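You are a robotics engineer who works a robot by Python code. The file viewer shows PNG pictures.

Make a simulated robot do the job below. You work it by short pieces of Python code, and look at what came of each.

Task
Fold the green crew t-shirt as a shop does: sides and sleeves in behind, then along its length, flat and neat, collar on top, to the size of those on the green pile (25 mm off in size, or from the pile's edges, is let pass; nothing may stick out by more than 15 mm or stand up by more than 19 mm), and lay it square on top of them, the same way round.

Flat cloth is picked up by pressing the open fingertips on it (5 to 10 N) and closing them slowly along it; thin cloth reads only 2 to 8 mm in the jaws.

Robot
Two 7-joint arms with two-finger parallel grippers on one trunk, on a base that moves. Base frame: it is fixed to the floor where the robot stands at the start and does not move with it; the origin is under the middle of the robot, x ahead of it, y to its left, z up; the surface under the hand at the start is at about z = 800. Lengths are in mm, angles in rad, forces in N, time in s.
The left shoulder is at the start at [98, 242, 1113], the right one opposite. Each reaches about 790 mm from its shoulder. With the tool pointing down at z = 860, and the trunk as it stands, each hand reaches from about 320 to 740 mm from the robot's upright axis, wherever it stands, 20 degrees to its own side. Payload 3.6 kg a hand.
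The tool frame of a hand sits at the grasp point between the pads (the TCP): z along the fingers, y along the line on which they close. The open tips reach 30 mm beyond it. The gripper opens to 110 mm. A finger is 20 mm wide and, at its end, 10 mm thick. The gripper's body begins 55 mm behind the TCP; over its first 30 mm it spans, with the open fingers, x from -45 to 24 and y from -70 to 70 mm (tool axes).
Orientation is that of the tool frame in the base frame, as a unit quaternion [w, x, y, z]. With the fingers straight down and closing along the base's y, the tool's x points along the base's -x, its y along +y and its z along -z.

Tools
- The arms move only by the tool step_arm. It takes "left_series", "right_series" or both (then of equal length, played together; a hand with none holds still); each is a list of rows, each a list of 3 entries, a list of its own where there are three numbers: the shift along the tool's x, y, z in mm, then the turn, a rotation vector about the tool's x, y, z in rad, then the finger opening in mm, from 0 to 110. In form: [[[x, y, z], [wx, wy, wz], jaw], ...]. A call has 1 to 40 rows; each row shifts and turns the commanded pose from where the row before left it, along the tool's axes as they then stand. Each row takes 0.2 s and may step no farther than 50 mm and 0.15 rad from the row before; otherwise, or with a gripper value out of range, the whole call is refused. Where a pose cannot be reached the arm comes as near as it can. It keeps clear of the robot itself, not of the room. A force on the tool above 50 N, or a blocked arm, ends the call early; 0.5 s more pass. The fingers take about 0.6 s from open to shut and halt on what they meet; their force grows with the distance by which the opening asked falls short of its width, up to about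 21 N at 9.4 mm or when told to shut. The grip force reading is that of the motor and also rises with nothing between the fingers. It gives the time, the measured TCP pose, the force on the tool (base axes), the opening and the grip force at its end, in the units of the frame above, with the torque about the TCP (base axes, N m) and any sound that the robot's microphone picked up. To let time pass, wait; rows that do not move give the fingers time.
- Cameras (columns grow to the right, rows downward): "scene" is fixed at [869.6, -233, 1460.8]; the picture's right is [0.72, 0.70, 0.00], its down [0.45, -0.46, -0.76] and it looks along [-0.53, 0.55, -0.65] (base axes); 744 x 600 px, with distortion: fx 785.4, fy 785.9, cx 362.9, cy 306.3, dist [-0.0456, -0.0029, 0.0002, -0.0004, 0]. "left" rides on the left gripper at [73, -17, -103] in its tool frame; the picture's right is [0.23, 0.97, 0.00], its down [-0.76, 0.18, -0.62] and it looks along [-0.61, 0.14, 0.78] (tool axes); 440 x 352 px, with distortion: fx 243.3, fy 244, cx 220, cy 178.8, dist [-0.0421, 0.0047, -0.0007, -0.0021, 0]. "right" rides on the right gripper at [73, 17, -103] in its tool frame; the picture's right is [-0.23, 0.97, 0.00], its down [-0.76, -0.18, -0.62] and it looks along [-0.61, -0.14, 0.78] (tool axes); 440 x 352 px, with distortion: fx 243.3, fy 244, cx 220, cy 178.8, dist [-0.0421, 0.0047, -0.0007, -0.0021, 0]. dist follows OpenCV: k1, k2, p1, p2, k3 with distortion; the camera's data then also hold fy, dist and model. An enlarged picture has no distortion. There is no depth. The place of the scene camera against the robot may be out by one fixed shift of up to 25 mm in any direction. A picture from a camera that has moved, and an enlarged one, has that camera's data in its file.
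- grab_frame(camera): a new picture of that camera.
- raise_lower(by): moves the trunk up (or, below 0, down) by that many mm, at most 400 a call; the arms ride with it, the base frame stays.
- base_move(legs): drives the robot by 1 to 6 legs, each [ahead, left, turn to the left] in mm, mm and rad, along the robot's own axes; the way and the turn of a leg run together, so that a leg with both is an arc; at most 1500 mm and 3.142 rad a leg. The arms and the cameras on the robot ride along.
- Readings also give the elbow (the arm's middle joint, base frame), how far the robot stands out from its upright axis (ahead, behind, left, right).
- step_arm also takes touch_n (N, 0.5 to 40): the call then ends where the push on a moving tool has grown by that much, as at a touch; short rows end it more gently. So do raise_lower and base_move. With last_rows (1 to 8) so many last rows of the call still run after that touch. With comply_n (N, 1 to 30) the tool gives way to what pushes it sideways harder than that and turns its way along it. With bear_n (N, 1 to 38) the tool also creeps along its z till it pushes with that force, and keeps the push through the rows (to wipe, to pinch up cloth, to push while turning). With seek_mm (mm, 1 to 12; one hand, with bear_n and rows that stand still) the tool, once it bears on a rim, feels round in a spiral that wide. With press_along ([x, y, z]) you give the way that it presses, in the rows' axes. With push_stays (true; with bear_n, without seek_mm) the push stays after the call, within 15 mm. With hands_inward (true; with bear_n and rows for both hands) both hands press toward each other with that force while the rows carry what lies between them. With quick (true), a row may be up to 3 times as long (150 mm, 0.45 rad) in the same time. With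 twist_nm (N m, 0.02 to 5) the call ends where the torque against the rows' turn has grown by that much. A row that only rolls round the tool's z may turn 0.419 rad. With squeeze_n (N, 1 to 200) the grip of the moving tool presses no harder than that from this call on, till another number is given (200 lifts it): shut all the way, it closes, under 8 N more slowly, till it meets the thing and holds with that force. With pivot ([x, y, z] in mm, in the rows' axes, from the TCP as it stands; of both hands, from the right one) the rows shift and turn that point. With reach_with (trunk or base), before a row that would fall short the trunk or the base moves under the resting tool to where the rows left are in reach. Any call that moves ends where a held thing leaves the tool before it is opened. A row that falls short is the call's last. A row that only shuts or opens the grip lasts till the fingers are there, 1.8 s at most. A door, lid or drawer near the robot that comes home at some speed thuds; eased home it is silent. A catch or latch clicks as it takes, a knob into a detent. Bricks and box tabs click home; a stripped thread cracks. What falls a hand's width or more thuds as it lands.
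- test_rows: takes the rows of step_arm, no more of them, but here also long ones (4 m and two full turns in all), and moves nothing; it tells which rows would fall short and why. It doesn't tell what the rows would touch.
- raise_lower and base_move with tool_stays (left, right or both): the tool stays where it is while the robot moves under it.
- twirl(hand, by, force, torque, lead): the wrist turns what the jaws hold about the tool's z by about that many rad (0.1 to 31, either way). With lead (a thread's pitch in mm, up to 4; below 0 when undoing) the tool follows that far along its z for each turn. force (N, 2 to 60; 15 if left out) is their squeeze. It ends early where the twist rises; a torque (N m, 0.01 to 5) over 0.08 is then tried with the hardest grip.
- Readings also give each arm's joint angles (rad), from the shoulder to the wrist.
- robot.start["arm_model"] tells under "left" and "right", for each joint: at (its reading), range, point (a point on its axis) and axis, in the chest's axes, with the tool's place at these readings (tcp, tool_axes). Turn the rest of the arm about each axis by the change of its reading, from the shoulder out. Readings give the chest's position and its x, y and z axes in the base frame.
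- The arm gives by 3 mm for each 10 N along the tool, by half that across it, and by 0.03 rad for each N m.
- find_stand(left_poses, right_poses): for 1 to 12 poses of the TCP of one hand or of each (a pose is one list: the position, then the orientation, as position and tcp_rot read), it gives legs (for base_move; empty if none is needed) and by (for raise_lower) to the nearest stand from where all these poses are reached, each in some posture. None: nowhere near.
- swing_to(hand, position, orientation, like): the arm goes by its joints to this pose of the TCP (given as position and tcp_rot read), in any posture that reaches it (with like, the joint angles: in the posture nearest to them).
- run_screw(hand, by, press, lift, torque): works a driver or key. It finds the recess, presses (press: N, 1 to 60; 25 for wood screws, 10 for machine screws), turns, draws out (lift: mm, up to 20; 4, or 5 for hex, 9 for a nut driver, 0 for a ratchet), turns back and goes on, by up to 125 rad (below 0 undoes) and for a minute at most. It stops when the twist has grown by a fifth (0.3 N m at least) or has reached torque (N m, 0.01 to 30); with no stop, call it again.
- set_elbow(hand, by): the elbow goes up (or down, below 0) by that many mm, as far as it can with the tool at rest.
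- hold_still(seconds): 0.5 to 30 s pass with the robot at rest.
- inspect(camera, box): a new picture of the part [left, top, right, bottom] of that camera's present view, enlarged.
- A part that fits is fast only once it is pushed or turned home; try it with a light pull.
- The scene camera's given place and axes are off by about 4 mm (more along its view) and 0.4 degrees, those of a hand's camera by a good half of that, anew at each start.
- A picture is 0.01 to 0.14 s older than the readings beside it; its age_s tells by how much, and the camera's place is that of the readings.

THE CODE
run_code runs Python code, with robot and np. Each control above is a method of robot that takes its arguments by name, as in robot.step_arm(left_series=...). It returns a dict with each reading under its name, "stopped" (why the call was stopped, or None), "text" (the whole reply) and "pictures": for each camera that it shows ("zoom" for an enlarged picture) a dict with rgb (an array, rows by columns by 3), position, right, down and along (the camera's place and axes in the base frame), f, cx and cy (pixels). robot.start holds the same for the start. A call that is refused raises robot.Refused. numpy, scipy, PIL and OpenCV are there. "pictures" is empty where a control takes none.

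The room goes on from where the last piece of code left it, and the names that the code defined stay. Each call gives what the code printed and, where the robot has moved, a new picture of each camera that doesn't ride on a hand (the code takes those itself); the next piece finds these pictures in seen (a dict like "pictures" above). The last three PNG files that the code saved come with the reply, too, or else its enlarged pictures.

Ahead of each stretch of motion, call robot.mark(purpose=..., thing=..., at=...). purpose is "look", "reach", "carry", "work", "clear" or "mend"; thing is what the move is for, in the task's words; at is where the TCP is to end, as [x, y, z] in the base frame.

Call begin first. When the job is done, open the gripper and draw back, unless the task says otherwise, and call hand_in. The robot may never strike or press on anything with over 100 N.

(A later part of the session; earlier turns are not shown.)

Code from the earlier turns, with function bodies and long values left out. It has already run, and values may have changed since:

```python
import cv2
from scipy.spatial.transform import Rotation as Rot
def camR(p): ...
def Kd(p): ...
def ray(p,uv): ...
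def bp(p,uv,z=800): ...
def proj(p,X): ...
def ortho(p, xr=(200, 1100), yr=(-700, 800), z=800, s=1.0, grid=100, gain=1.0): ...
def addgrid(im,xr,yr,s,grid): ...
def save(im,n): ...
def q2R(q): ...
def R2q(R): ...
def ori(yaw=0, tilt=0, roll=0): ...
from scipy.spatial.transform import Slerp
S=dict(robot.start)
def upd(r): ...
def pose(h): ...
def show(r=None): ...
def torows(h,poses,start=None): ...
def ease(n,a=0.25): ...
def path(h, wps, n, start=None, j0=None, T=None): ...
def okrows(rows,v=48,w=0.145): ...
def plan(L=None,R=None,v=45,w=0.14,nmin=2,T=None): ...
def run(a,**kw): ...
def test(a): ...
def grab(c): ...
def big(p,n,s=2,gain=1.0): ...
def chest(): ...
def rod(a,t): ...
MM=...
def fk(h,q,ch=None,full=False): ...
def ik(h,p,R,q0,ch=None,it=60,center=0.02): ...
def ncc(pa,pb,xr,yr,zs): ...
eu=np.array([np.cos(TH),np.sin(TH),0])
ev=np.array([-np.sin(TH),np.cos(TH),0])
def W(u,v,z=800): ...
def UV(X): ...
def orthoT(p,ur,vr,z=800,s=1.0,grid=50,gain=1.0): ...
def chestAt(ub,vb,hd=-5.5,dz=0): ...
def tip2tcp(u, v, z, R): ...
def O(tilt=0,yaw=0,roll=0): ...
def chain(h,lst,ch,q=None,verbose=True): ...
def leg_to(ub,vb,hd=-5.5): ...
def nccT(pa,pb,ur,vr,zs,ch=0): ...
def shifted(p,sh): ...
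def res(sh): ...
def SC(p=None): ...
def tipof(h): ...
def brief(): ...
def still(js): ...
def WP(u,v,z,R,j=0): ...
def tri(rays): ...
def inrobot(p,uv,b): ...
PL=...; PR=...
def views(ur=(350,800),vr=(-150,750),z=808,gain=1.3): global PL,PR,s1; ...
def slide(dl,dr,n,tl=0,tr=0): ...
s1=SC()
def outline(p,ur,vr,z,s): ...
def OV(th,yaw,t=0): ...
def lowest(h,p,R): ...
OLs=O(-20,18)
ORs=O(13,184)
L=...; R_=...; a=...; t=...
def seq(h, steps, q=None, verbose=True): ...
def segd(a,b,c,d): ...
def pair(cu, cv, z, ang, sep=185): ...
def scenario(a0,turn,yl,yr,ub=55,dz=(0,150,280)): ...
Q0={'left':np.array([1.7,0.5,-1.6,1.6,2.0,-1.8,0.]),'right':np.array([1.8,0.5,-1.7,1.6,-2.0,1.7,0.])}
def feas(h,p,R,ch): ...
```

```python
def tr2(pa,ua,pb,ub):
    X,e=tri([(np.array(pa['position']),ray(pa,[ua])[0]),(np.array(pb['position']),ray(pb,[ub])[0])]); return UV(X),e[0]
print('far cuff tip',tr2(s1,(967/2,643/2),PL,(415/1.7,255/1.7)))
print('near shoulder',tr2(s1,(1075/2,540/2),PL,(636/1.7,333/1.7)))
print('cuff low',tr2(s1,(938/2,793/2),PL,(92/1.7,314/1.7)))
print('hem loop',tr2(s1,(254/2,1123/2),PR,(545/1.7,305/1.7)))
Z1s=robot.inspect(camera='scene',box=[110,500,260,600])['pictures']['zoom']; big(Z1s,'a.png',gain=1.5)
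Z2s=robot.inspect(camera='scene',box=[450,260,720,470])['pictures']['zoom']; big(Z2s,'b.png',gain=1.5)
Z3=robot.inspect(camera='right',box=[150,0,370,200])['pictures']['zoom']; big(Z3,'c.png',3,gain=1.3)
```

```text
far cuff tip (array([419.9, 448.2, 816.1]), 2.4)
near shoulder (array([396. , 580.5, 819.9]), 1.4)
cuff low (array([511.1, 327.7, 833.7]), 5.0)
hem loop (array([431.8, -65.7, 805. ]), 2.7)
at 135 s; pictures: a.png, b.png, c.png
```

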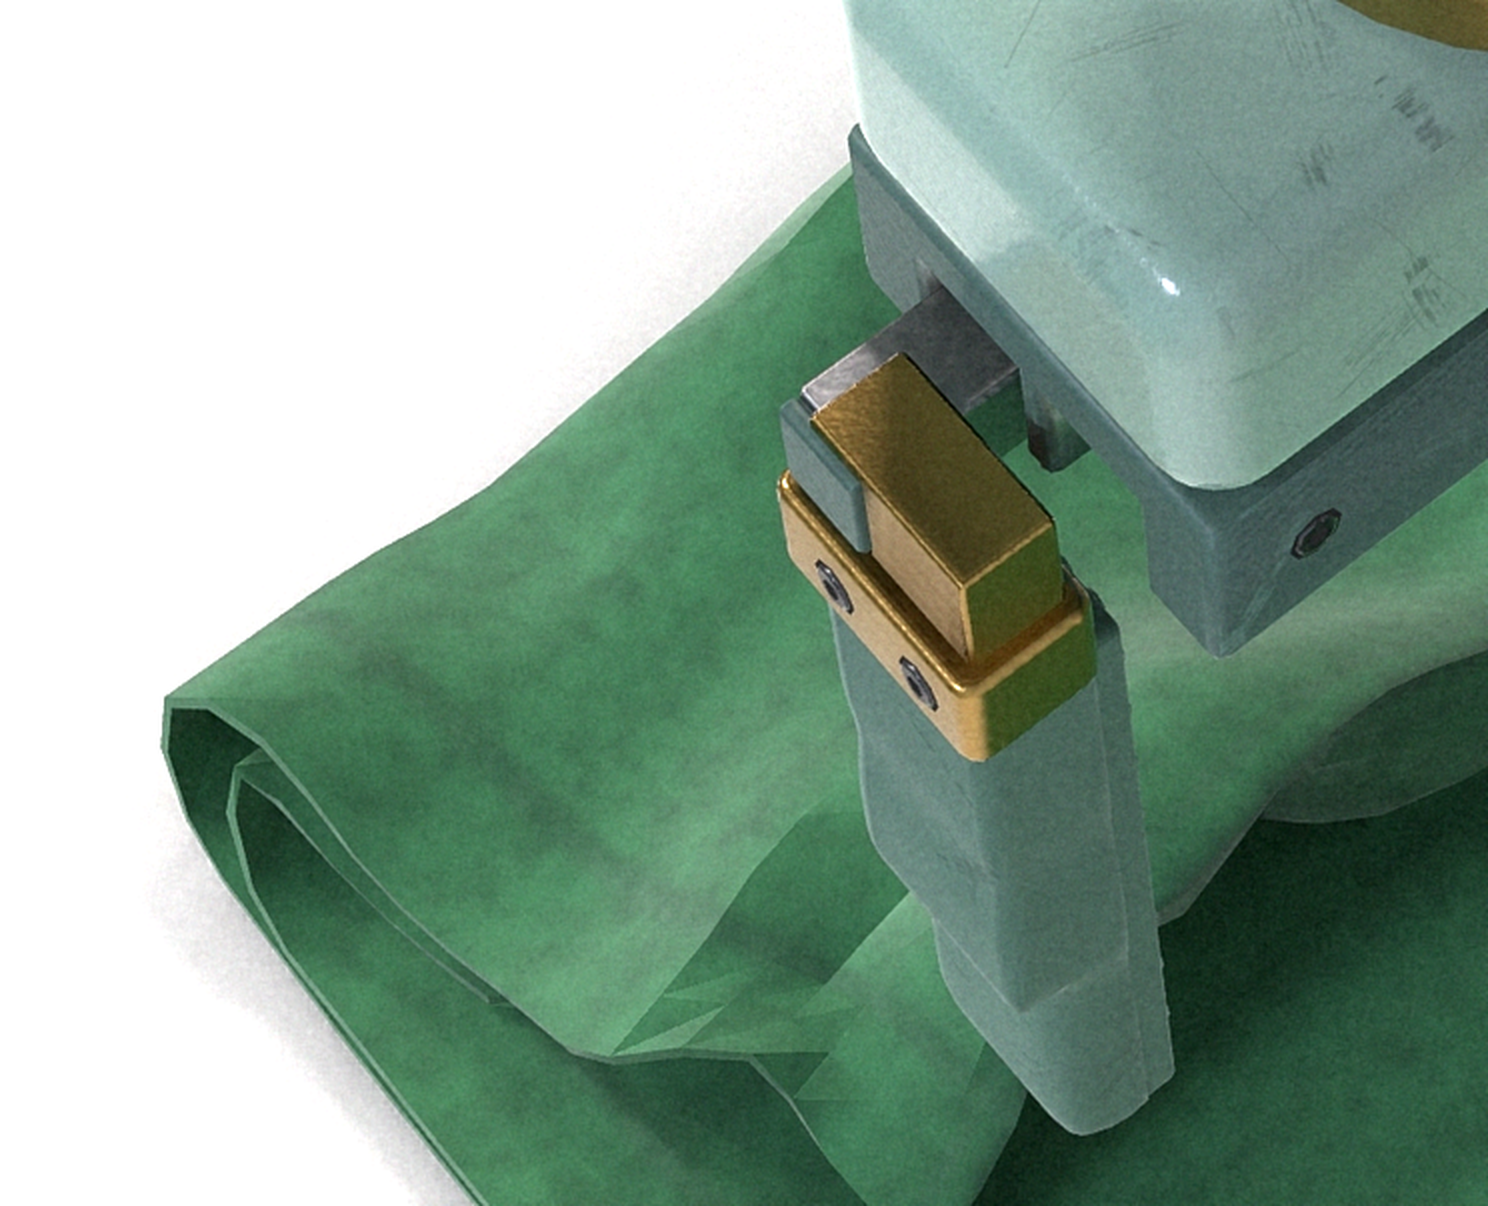

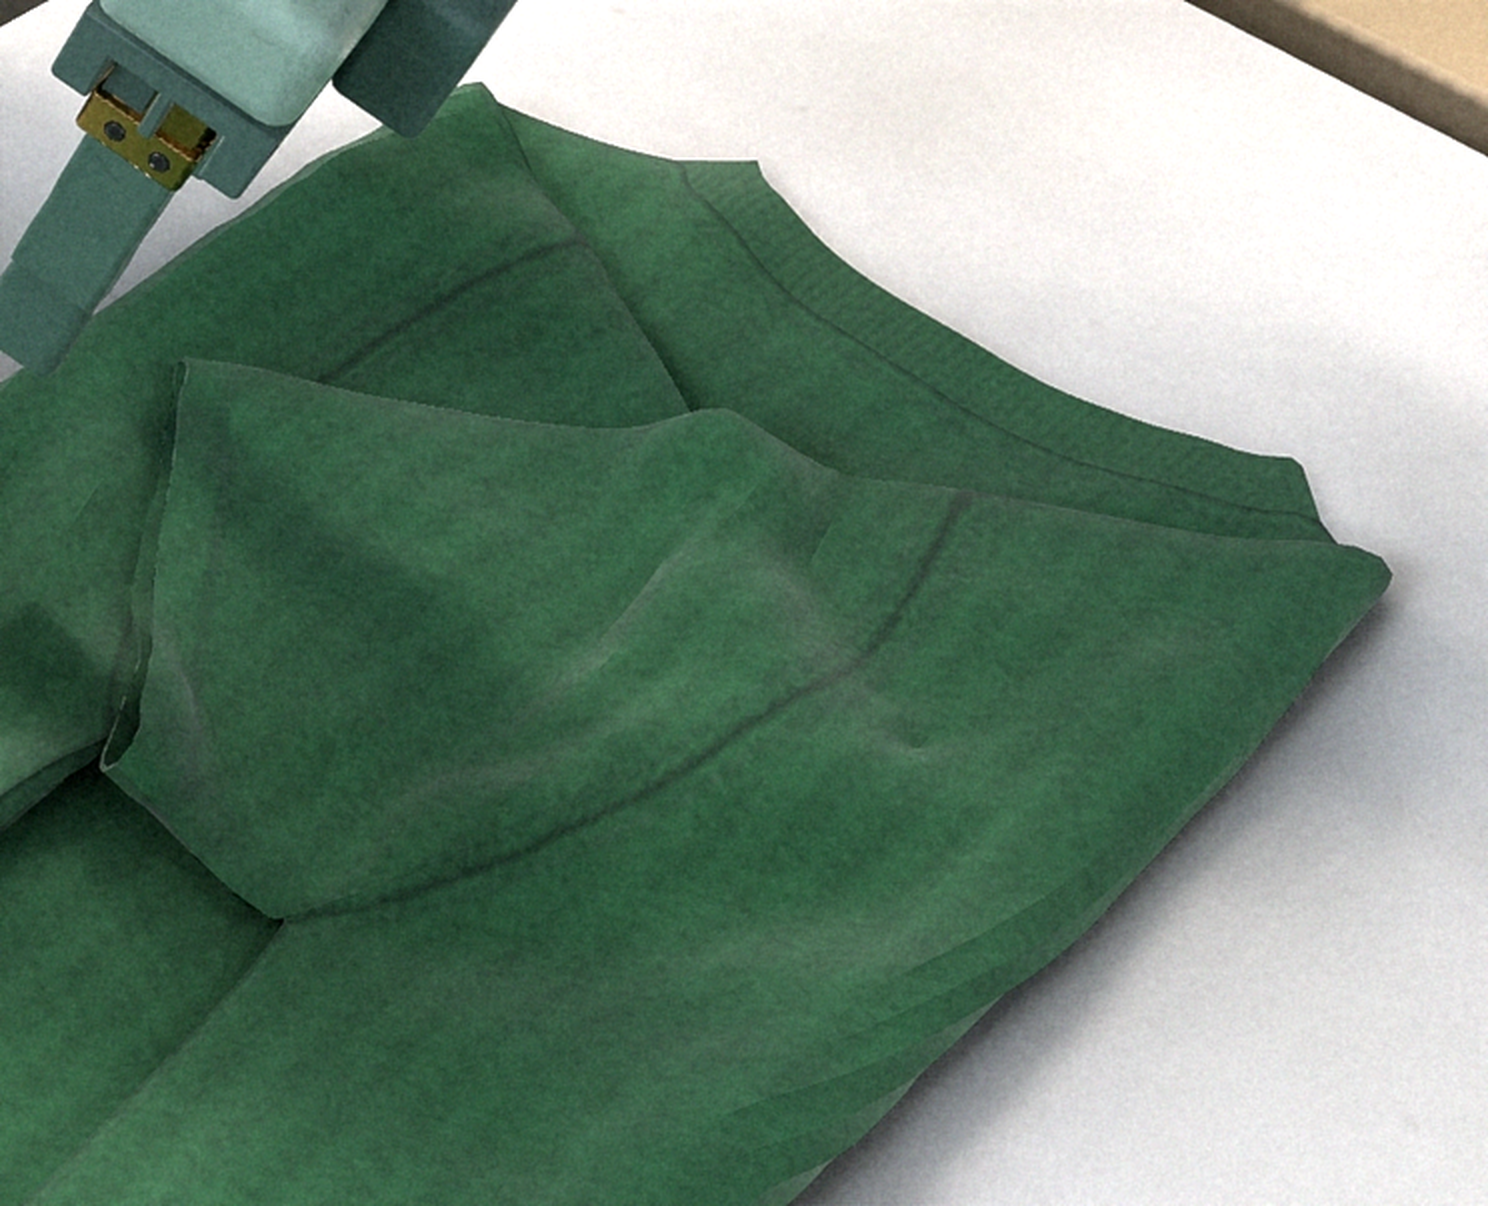

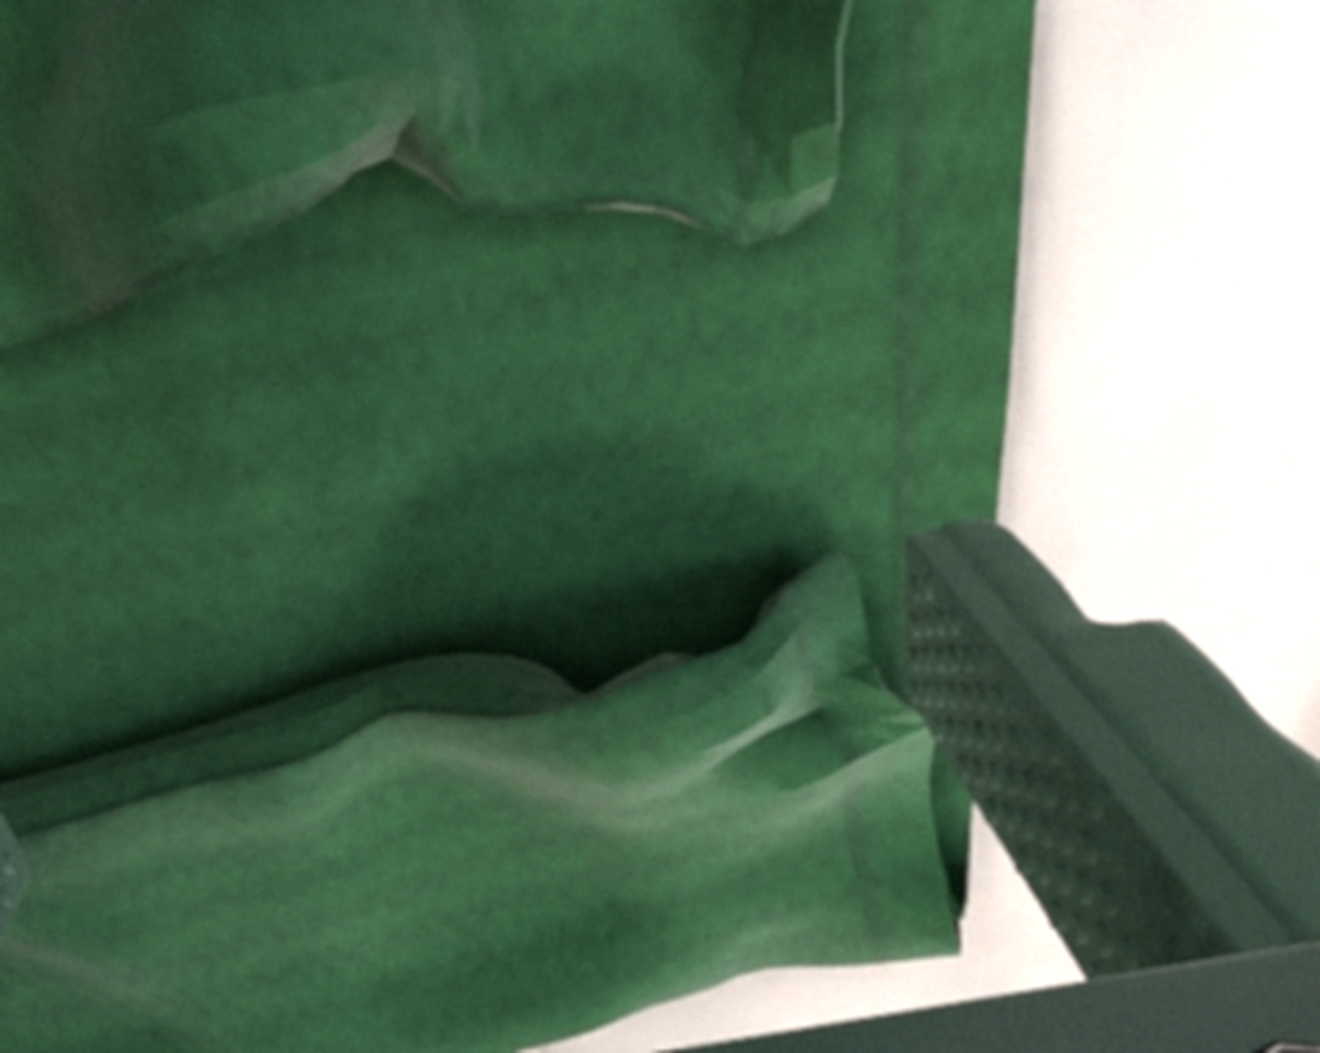

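```python
robot.mark(purpose='reach',thing='green t-shirt, hem',at=[float(x) for x in W(655,0,830)])
lg=leg_to(70,80); print(lg)
r=upd(robot.base_move(legs=[lg],tool_stays='right')); brief(); print(UV(np.r_[S['robot x, y, heading'][:2],0]),S['robot x, y, heading'])
OH=O(0,184)
L=[WP(560,170,930,O(-5,-60),60),WP(640,60,915,O(0,-140),54),WP(655,0,865,OH,50)]
R_=[WP(500,0,880,O(3,184),80),WP(470,-12,872,OH,60),WP(464,-15,865,OH,50)]
a=plan(L=L,R=R_,v=40,w=0.148,T=[0,1.2,2.4,3.1]); print(len(a['left_series'])); t=test(a)
if 'every row' in t['text']:
    run(a); brief(); views((280,850),(-150,750),808)
    save(np.hstack([orthoT(PL,(480,760),(-120,130),808,2.5,gain=1.4),orthoT(PR,(330,610),(-120,130),806,2.5,gain=1.4)]),'c.png')
```

```text
[-7.822583811418172, -241.71858698836866, 0.0050068911403118865]
left tip [416.9 185.6 865. ] F [1.6, 0.5, -0.6] w 70.3 g 0.0 q [ 1.8   0.66 -1.71  2.15  2.34 -1.65  2.26]
right tip [555.9  34.1 870.4] F [-0.1, -0.6, 0.0] w 109.9 g 0.0 q [ 1.76  0.33 -1.6   1.64 -2.14  1.91  0.63]
t 140.1 stopped None []
[70.  78.5  0. ] [77.2, 71.4, -0.095]
31
every row is in reach
left tip [6.549e+02 2.000e-01 8.651e+02] F [0.2, 0.2, 0.3] w 49.2 g 0.0 q [ 1.51 -0.31 -0.98  0.71  1.65 -2.2  -1.44]
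right tip [464.8 -14.6 864.3] F [-0.2, -0.2, 0.0] w 52.1 g 0.0 q [ 1.71  0.56 -1.59  2.17 -2.26  1.89  0.93]
t 146.6 stopped None ["left joints allow a turn about the tool's z of: [1.571, -4.363]", "right joints allow a turn about the tool's z of: [2.443, -4.189]"]
at 147 s; pictures: scene, a.png, b.png, c.png
```

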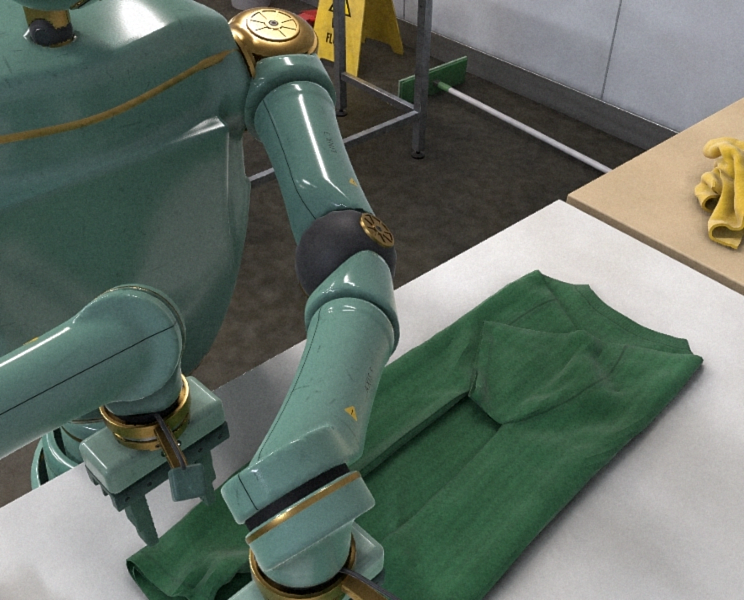

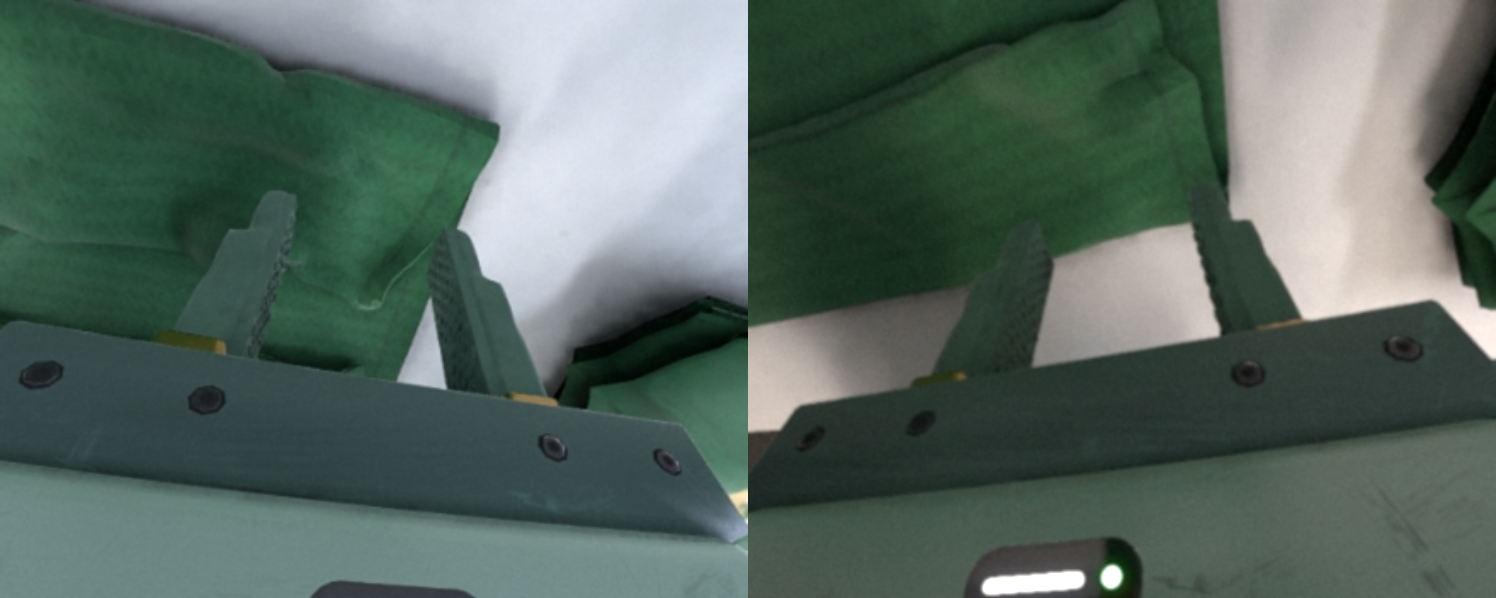

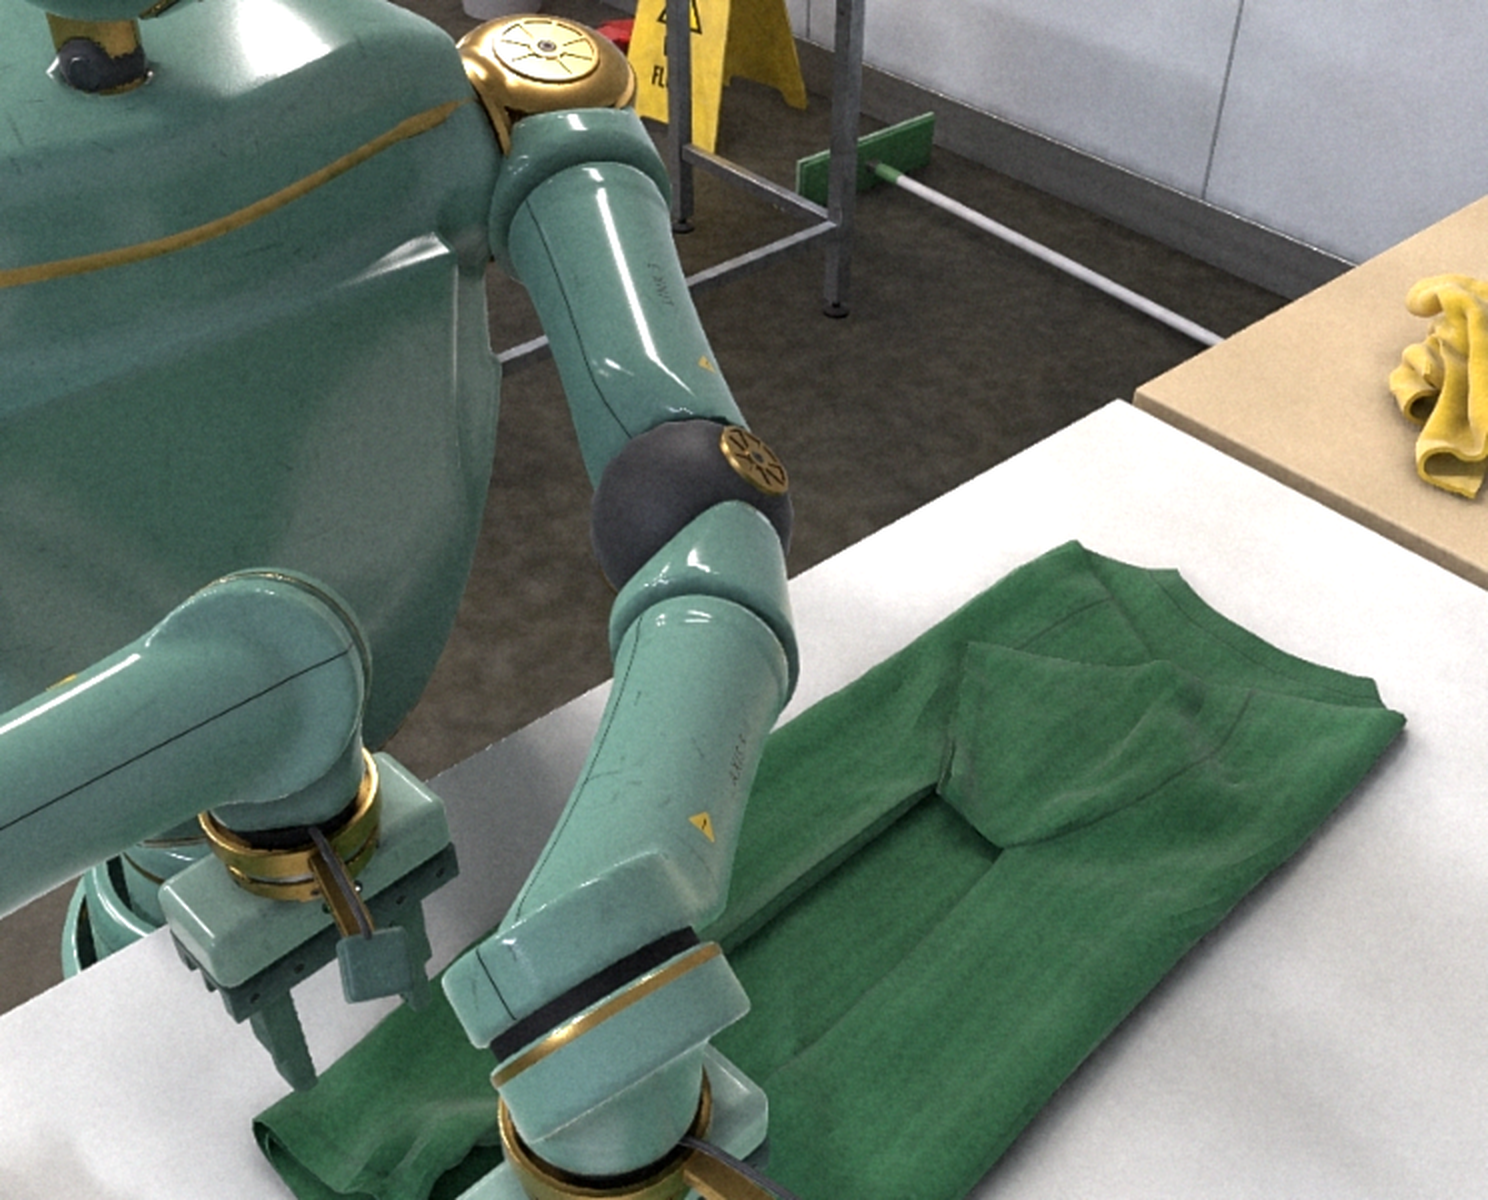

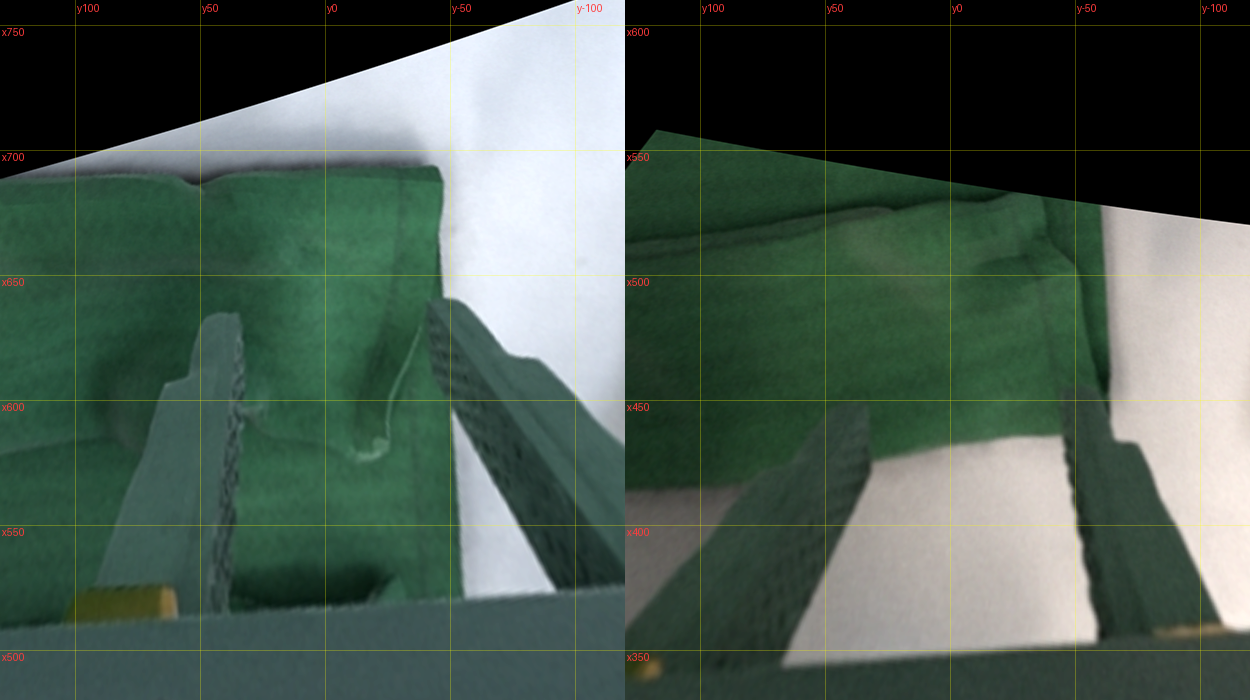

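```python
a=plan(L=[WP(657,-3,810,OH,52)],R=[WP(468,-16,806,OH,52)],v=14); run(a)
run(dict(left_series=still([52]*8),right_series=still([52]*8)),bear_n=8); brief()
def closing(j0,sy):
    js=list(np.arange(j0-3,11,-3))+[8,4,0,0,0]; rows=[]; prev=j0
    for j in js:
        d=(max(prev,7)-max(j,7))/2; rows.append([[0,float(sy*d),0],[0,0,0],float(j)]); prev=j
    return rows
robot.mark(purpose='work',thing='green t-shirt, pinch hem',at=[float(x) for x in S['left_position']])
run(dict(left_series=closing(52,-1),right_series=closing(52,-1)),bear_n=8); brief(); views((280,850),(-150,750),808)
```

```text
left tip [656.5  -3.6 804.6] F [1.2, 0.0, 6.7] w 51.1 g 0.1 q [ 1.44 -0.35 -1.03  0.56  1.49 -1.97 -1.62]
right tip [467.2 -15.5 800.3] F [-0.7, -1.2, 8.2] w 52.3 g 0.1 q [ 1.59  0.55 -1.68  2.12 -2.39  1.79  0.97]
t 150.1 stopped None ["left joints allow a turn about the tool's z of: [1.396, -4.538]", "right joints allow a turn about the tool's z of: [2.443, -4.363]"]
left tip [654.9  17.9 805.2] F [0.1, -1.2, 7.9] w 8.6 g 10.2 q [ 1.4  -0.26 -1.02  0.74  1.53 -2.06 -1.53]
right tip [465.5   6.8 801.1] F [0.8, 0.0, 8.4] w 8.4 g 14.8 q [ 1.59  0.48 -1.67  2.08 -2.39  1.8   1.  ]
t 158.6 stopped None ["left joints allow a turn about the tool's z of: [1.396, -4.538]", "right joints allow a turn about the tool's z of: [2.269, -4.363]"]
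at 159 s; pictures: scene, a.png, b.png, c.png
```

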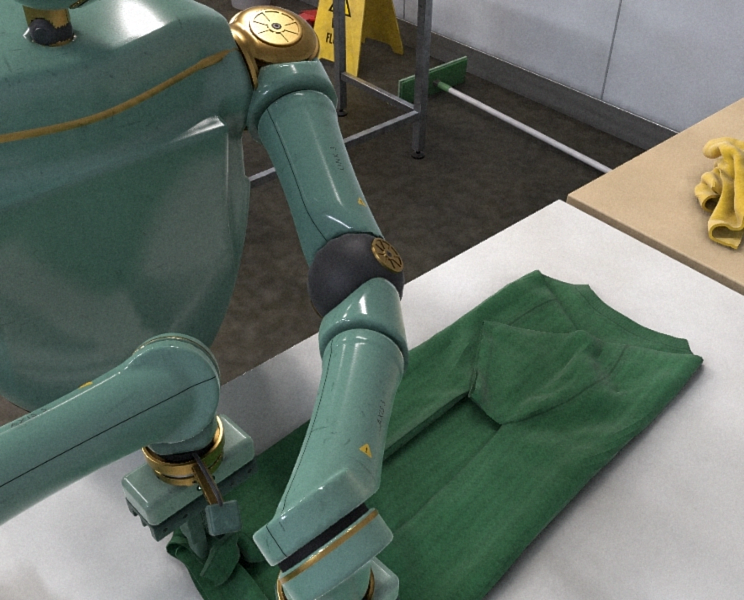

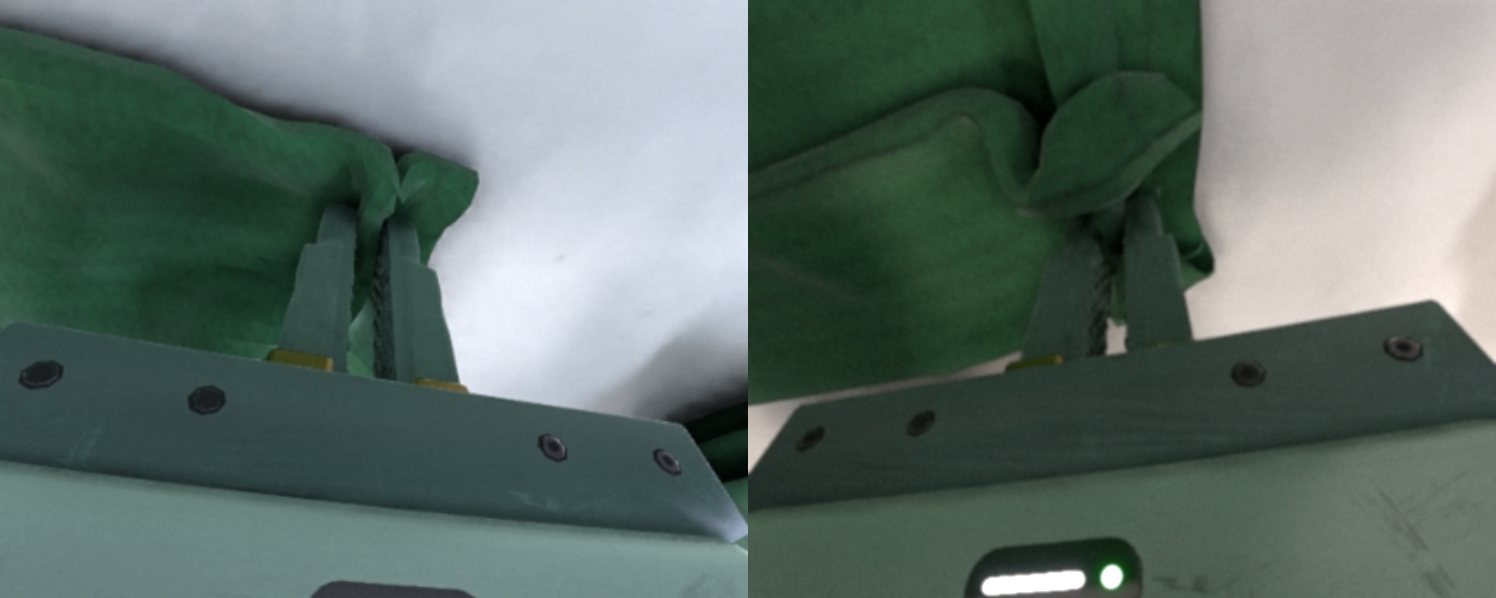

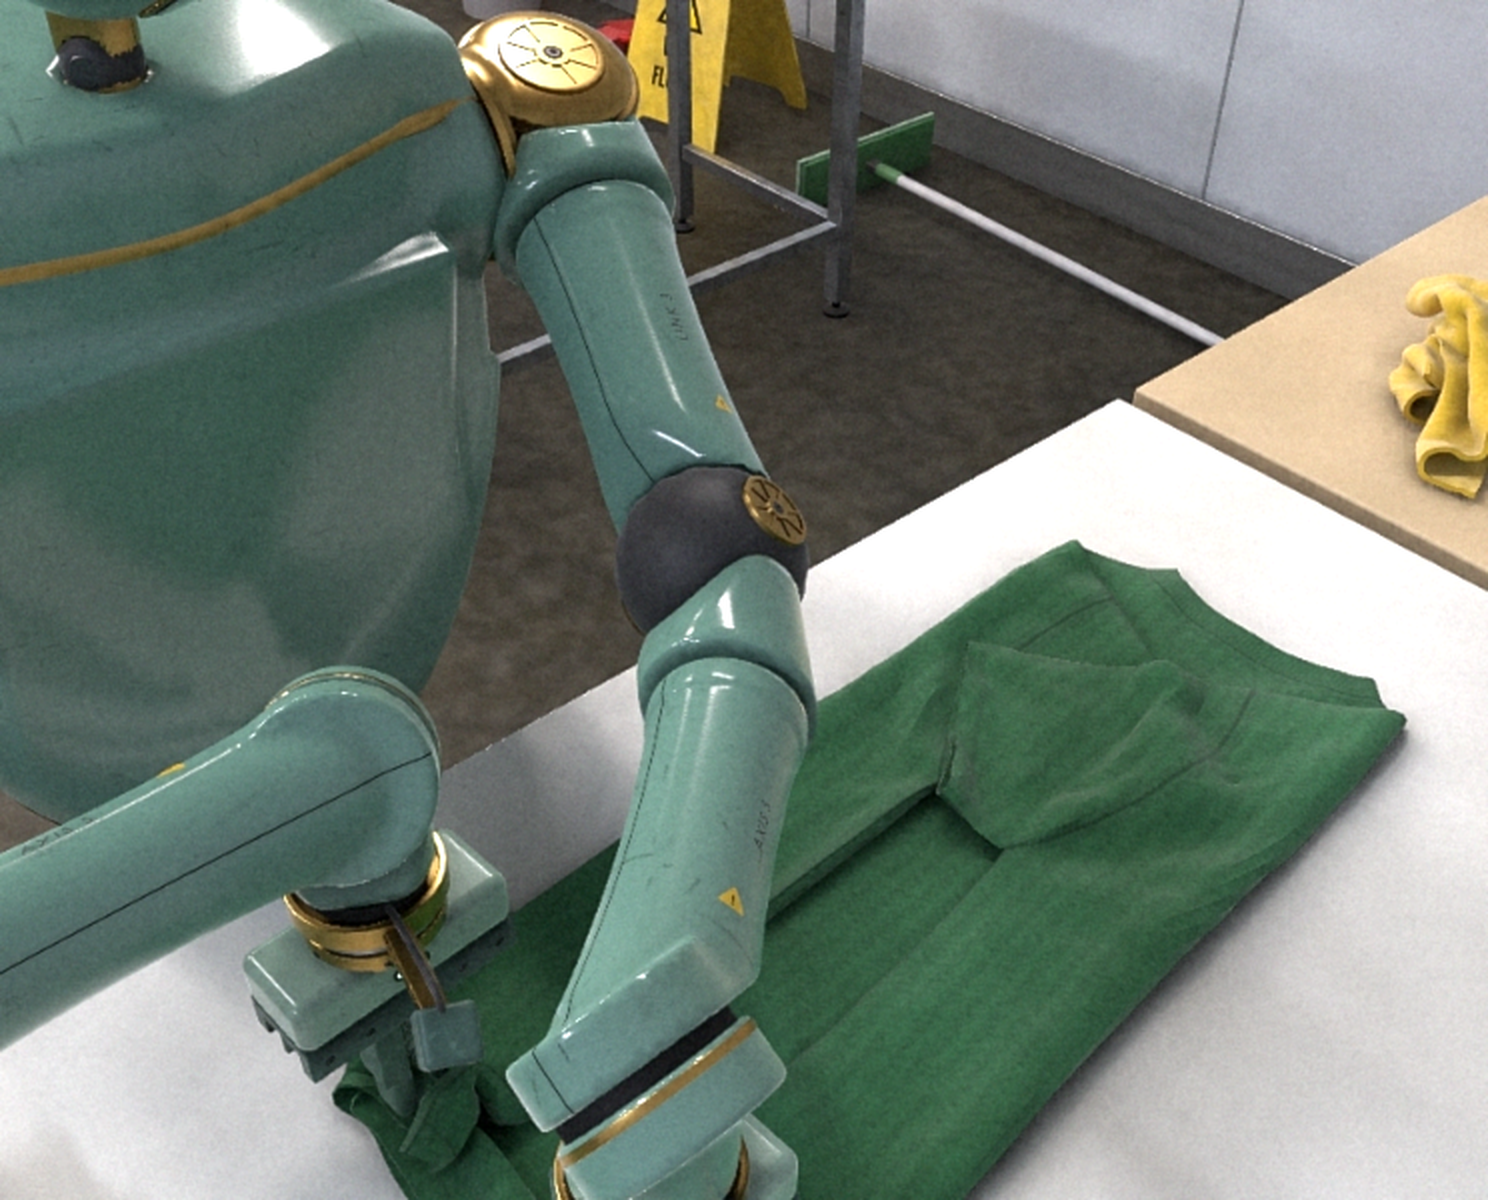

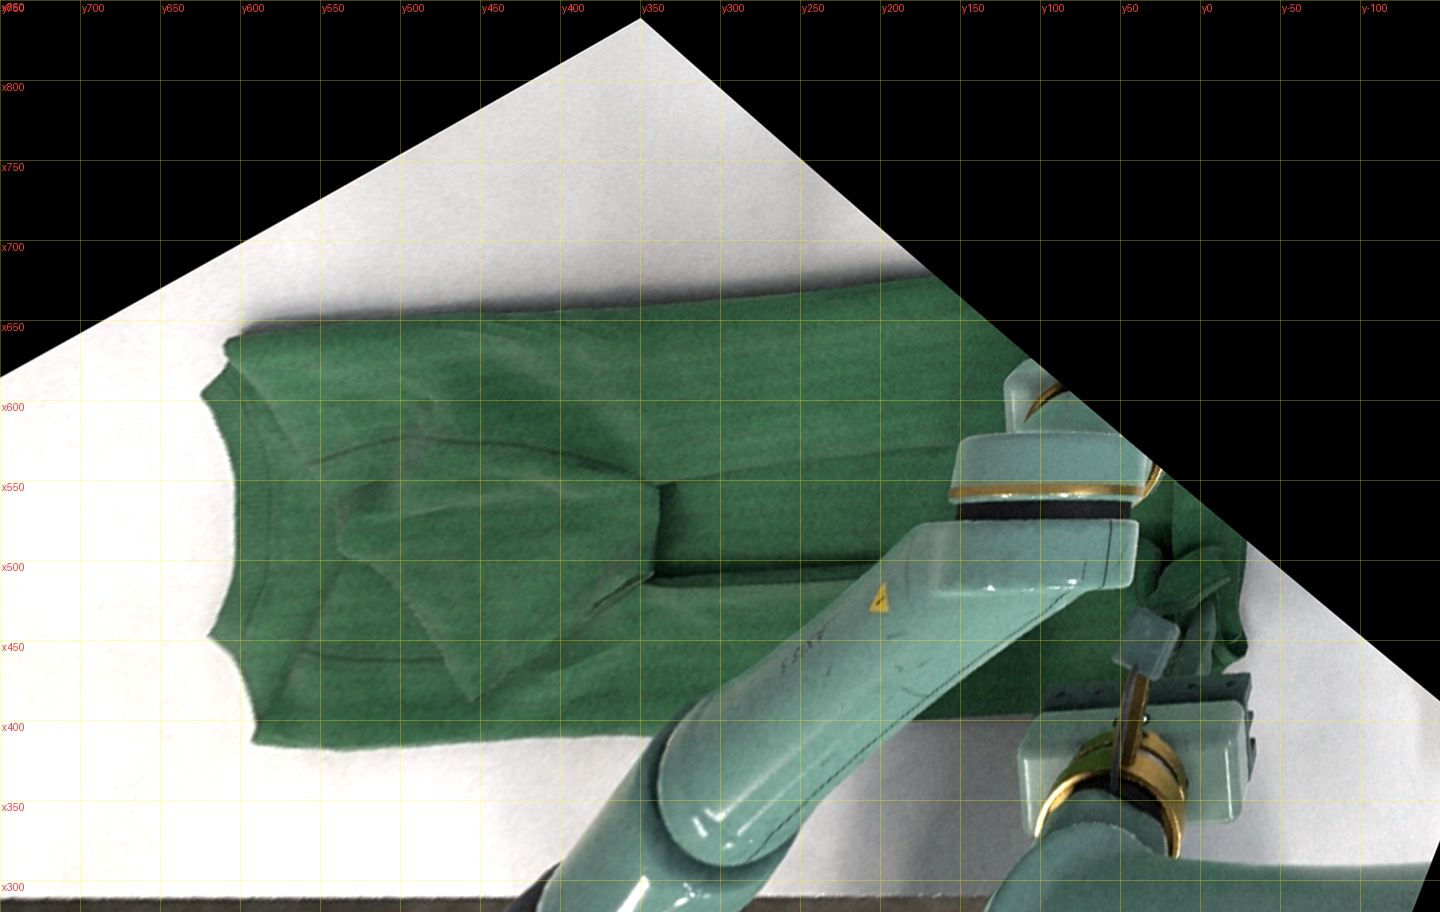

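```python
def OS(th,yaw=184):
    # vertical hand leaned about the strip's cross axis; th>0: fingers point toward +v
    c=eu*np.cos(np.radians(4))+ev*np.sin(np.radians(4))
    return Rot.from_rotvec(np.radians(th)*c)*O(0,yaw)
print(UV(OS(15).apply([0,0,100])))
def two(vn,z,th=0,du=0,j=0,dzl=4):
    R=OS(th)
    return (W(654.9-0.066*(vn-7)+du,vn+14,z+dzl)-R.apply([0,0,30]),R,j),(W(465.5-0.066*(vn-7)+du,vn,z)-R.apply([0,0,30]),R,j)
K=[two(35,862,6),two(110,955,10),two(190,1018,8),two(245,1045,4,-2)]
a=plan(L=[k[0] for k in K],R=[k[1] for k in K],v=28,T=[0,70,190,290,355]); print(len(a['left_series'])); t=test(a)
if 'every row' in t['text']:
    robot.mark(purpose='work',thing='green t-shirt, fold along its length',at=[float(x) for x in W(618,508,878)])
    run(a); brief(); views((280,850),(-150,750),808)
```

```text
[ -1.8  25.8 -96.6]
17
every row is in reach
left tip [ 639.7  259.7 1045.7] F [-0.4, -0.4, 0.3] w 7.2 g 6.9 q [ 2.02  0.49 -1.44  1.36  2.64 -2.46 -1.23]
right tip [ 449.1  244.1 1041.9] F [1.1, -0.3, -0.2] w 7.9 g 14.0 q [ 2.08 -0.26 -1.36  1.36 -2.02  2.07  0.9 ]
t 162.5 stopped None ["left joints allow a turn about the tool's z of: [2.094, -4.887]", "right joints allow a turn about the tool's z of: [2.443, -3.84]"]
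at 163 s; pictures: scene, a.png, b.png, c.png
```

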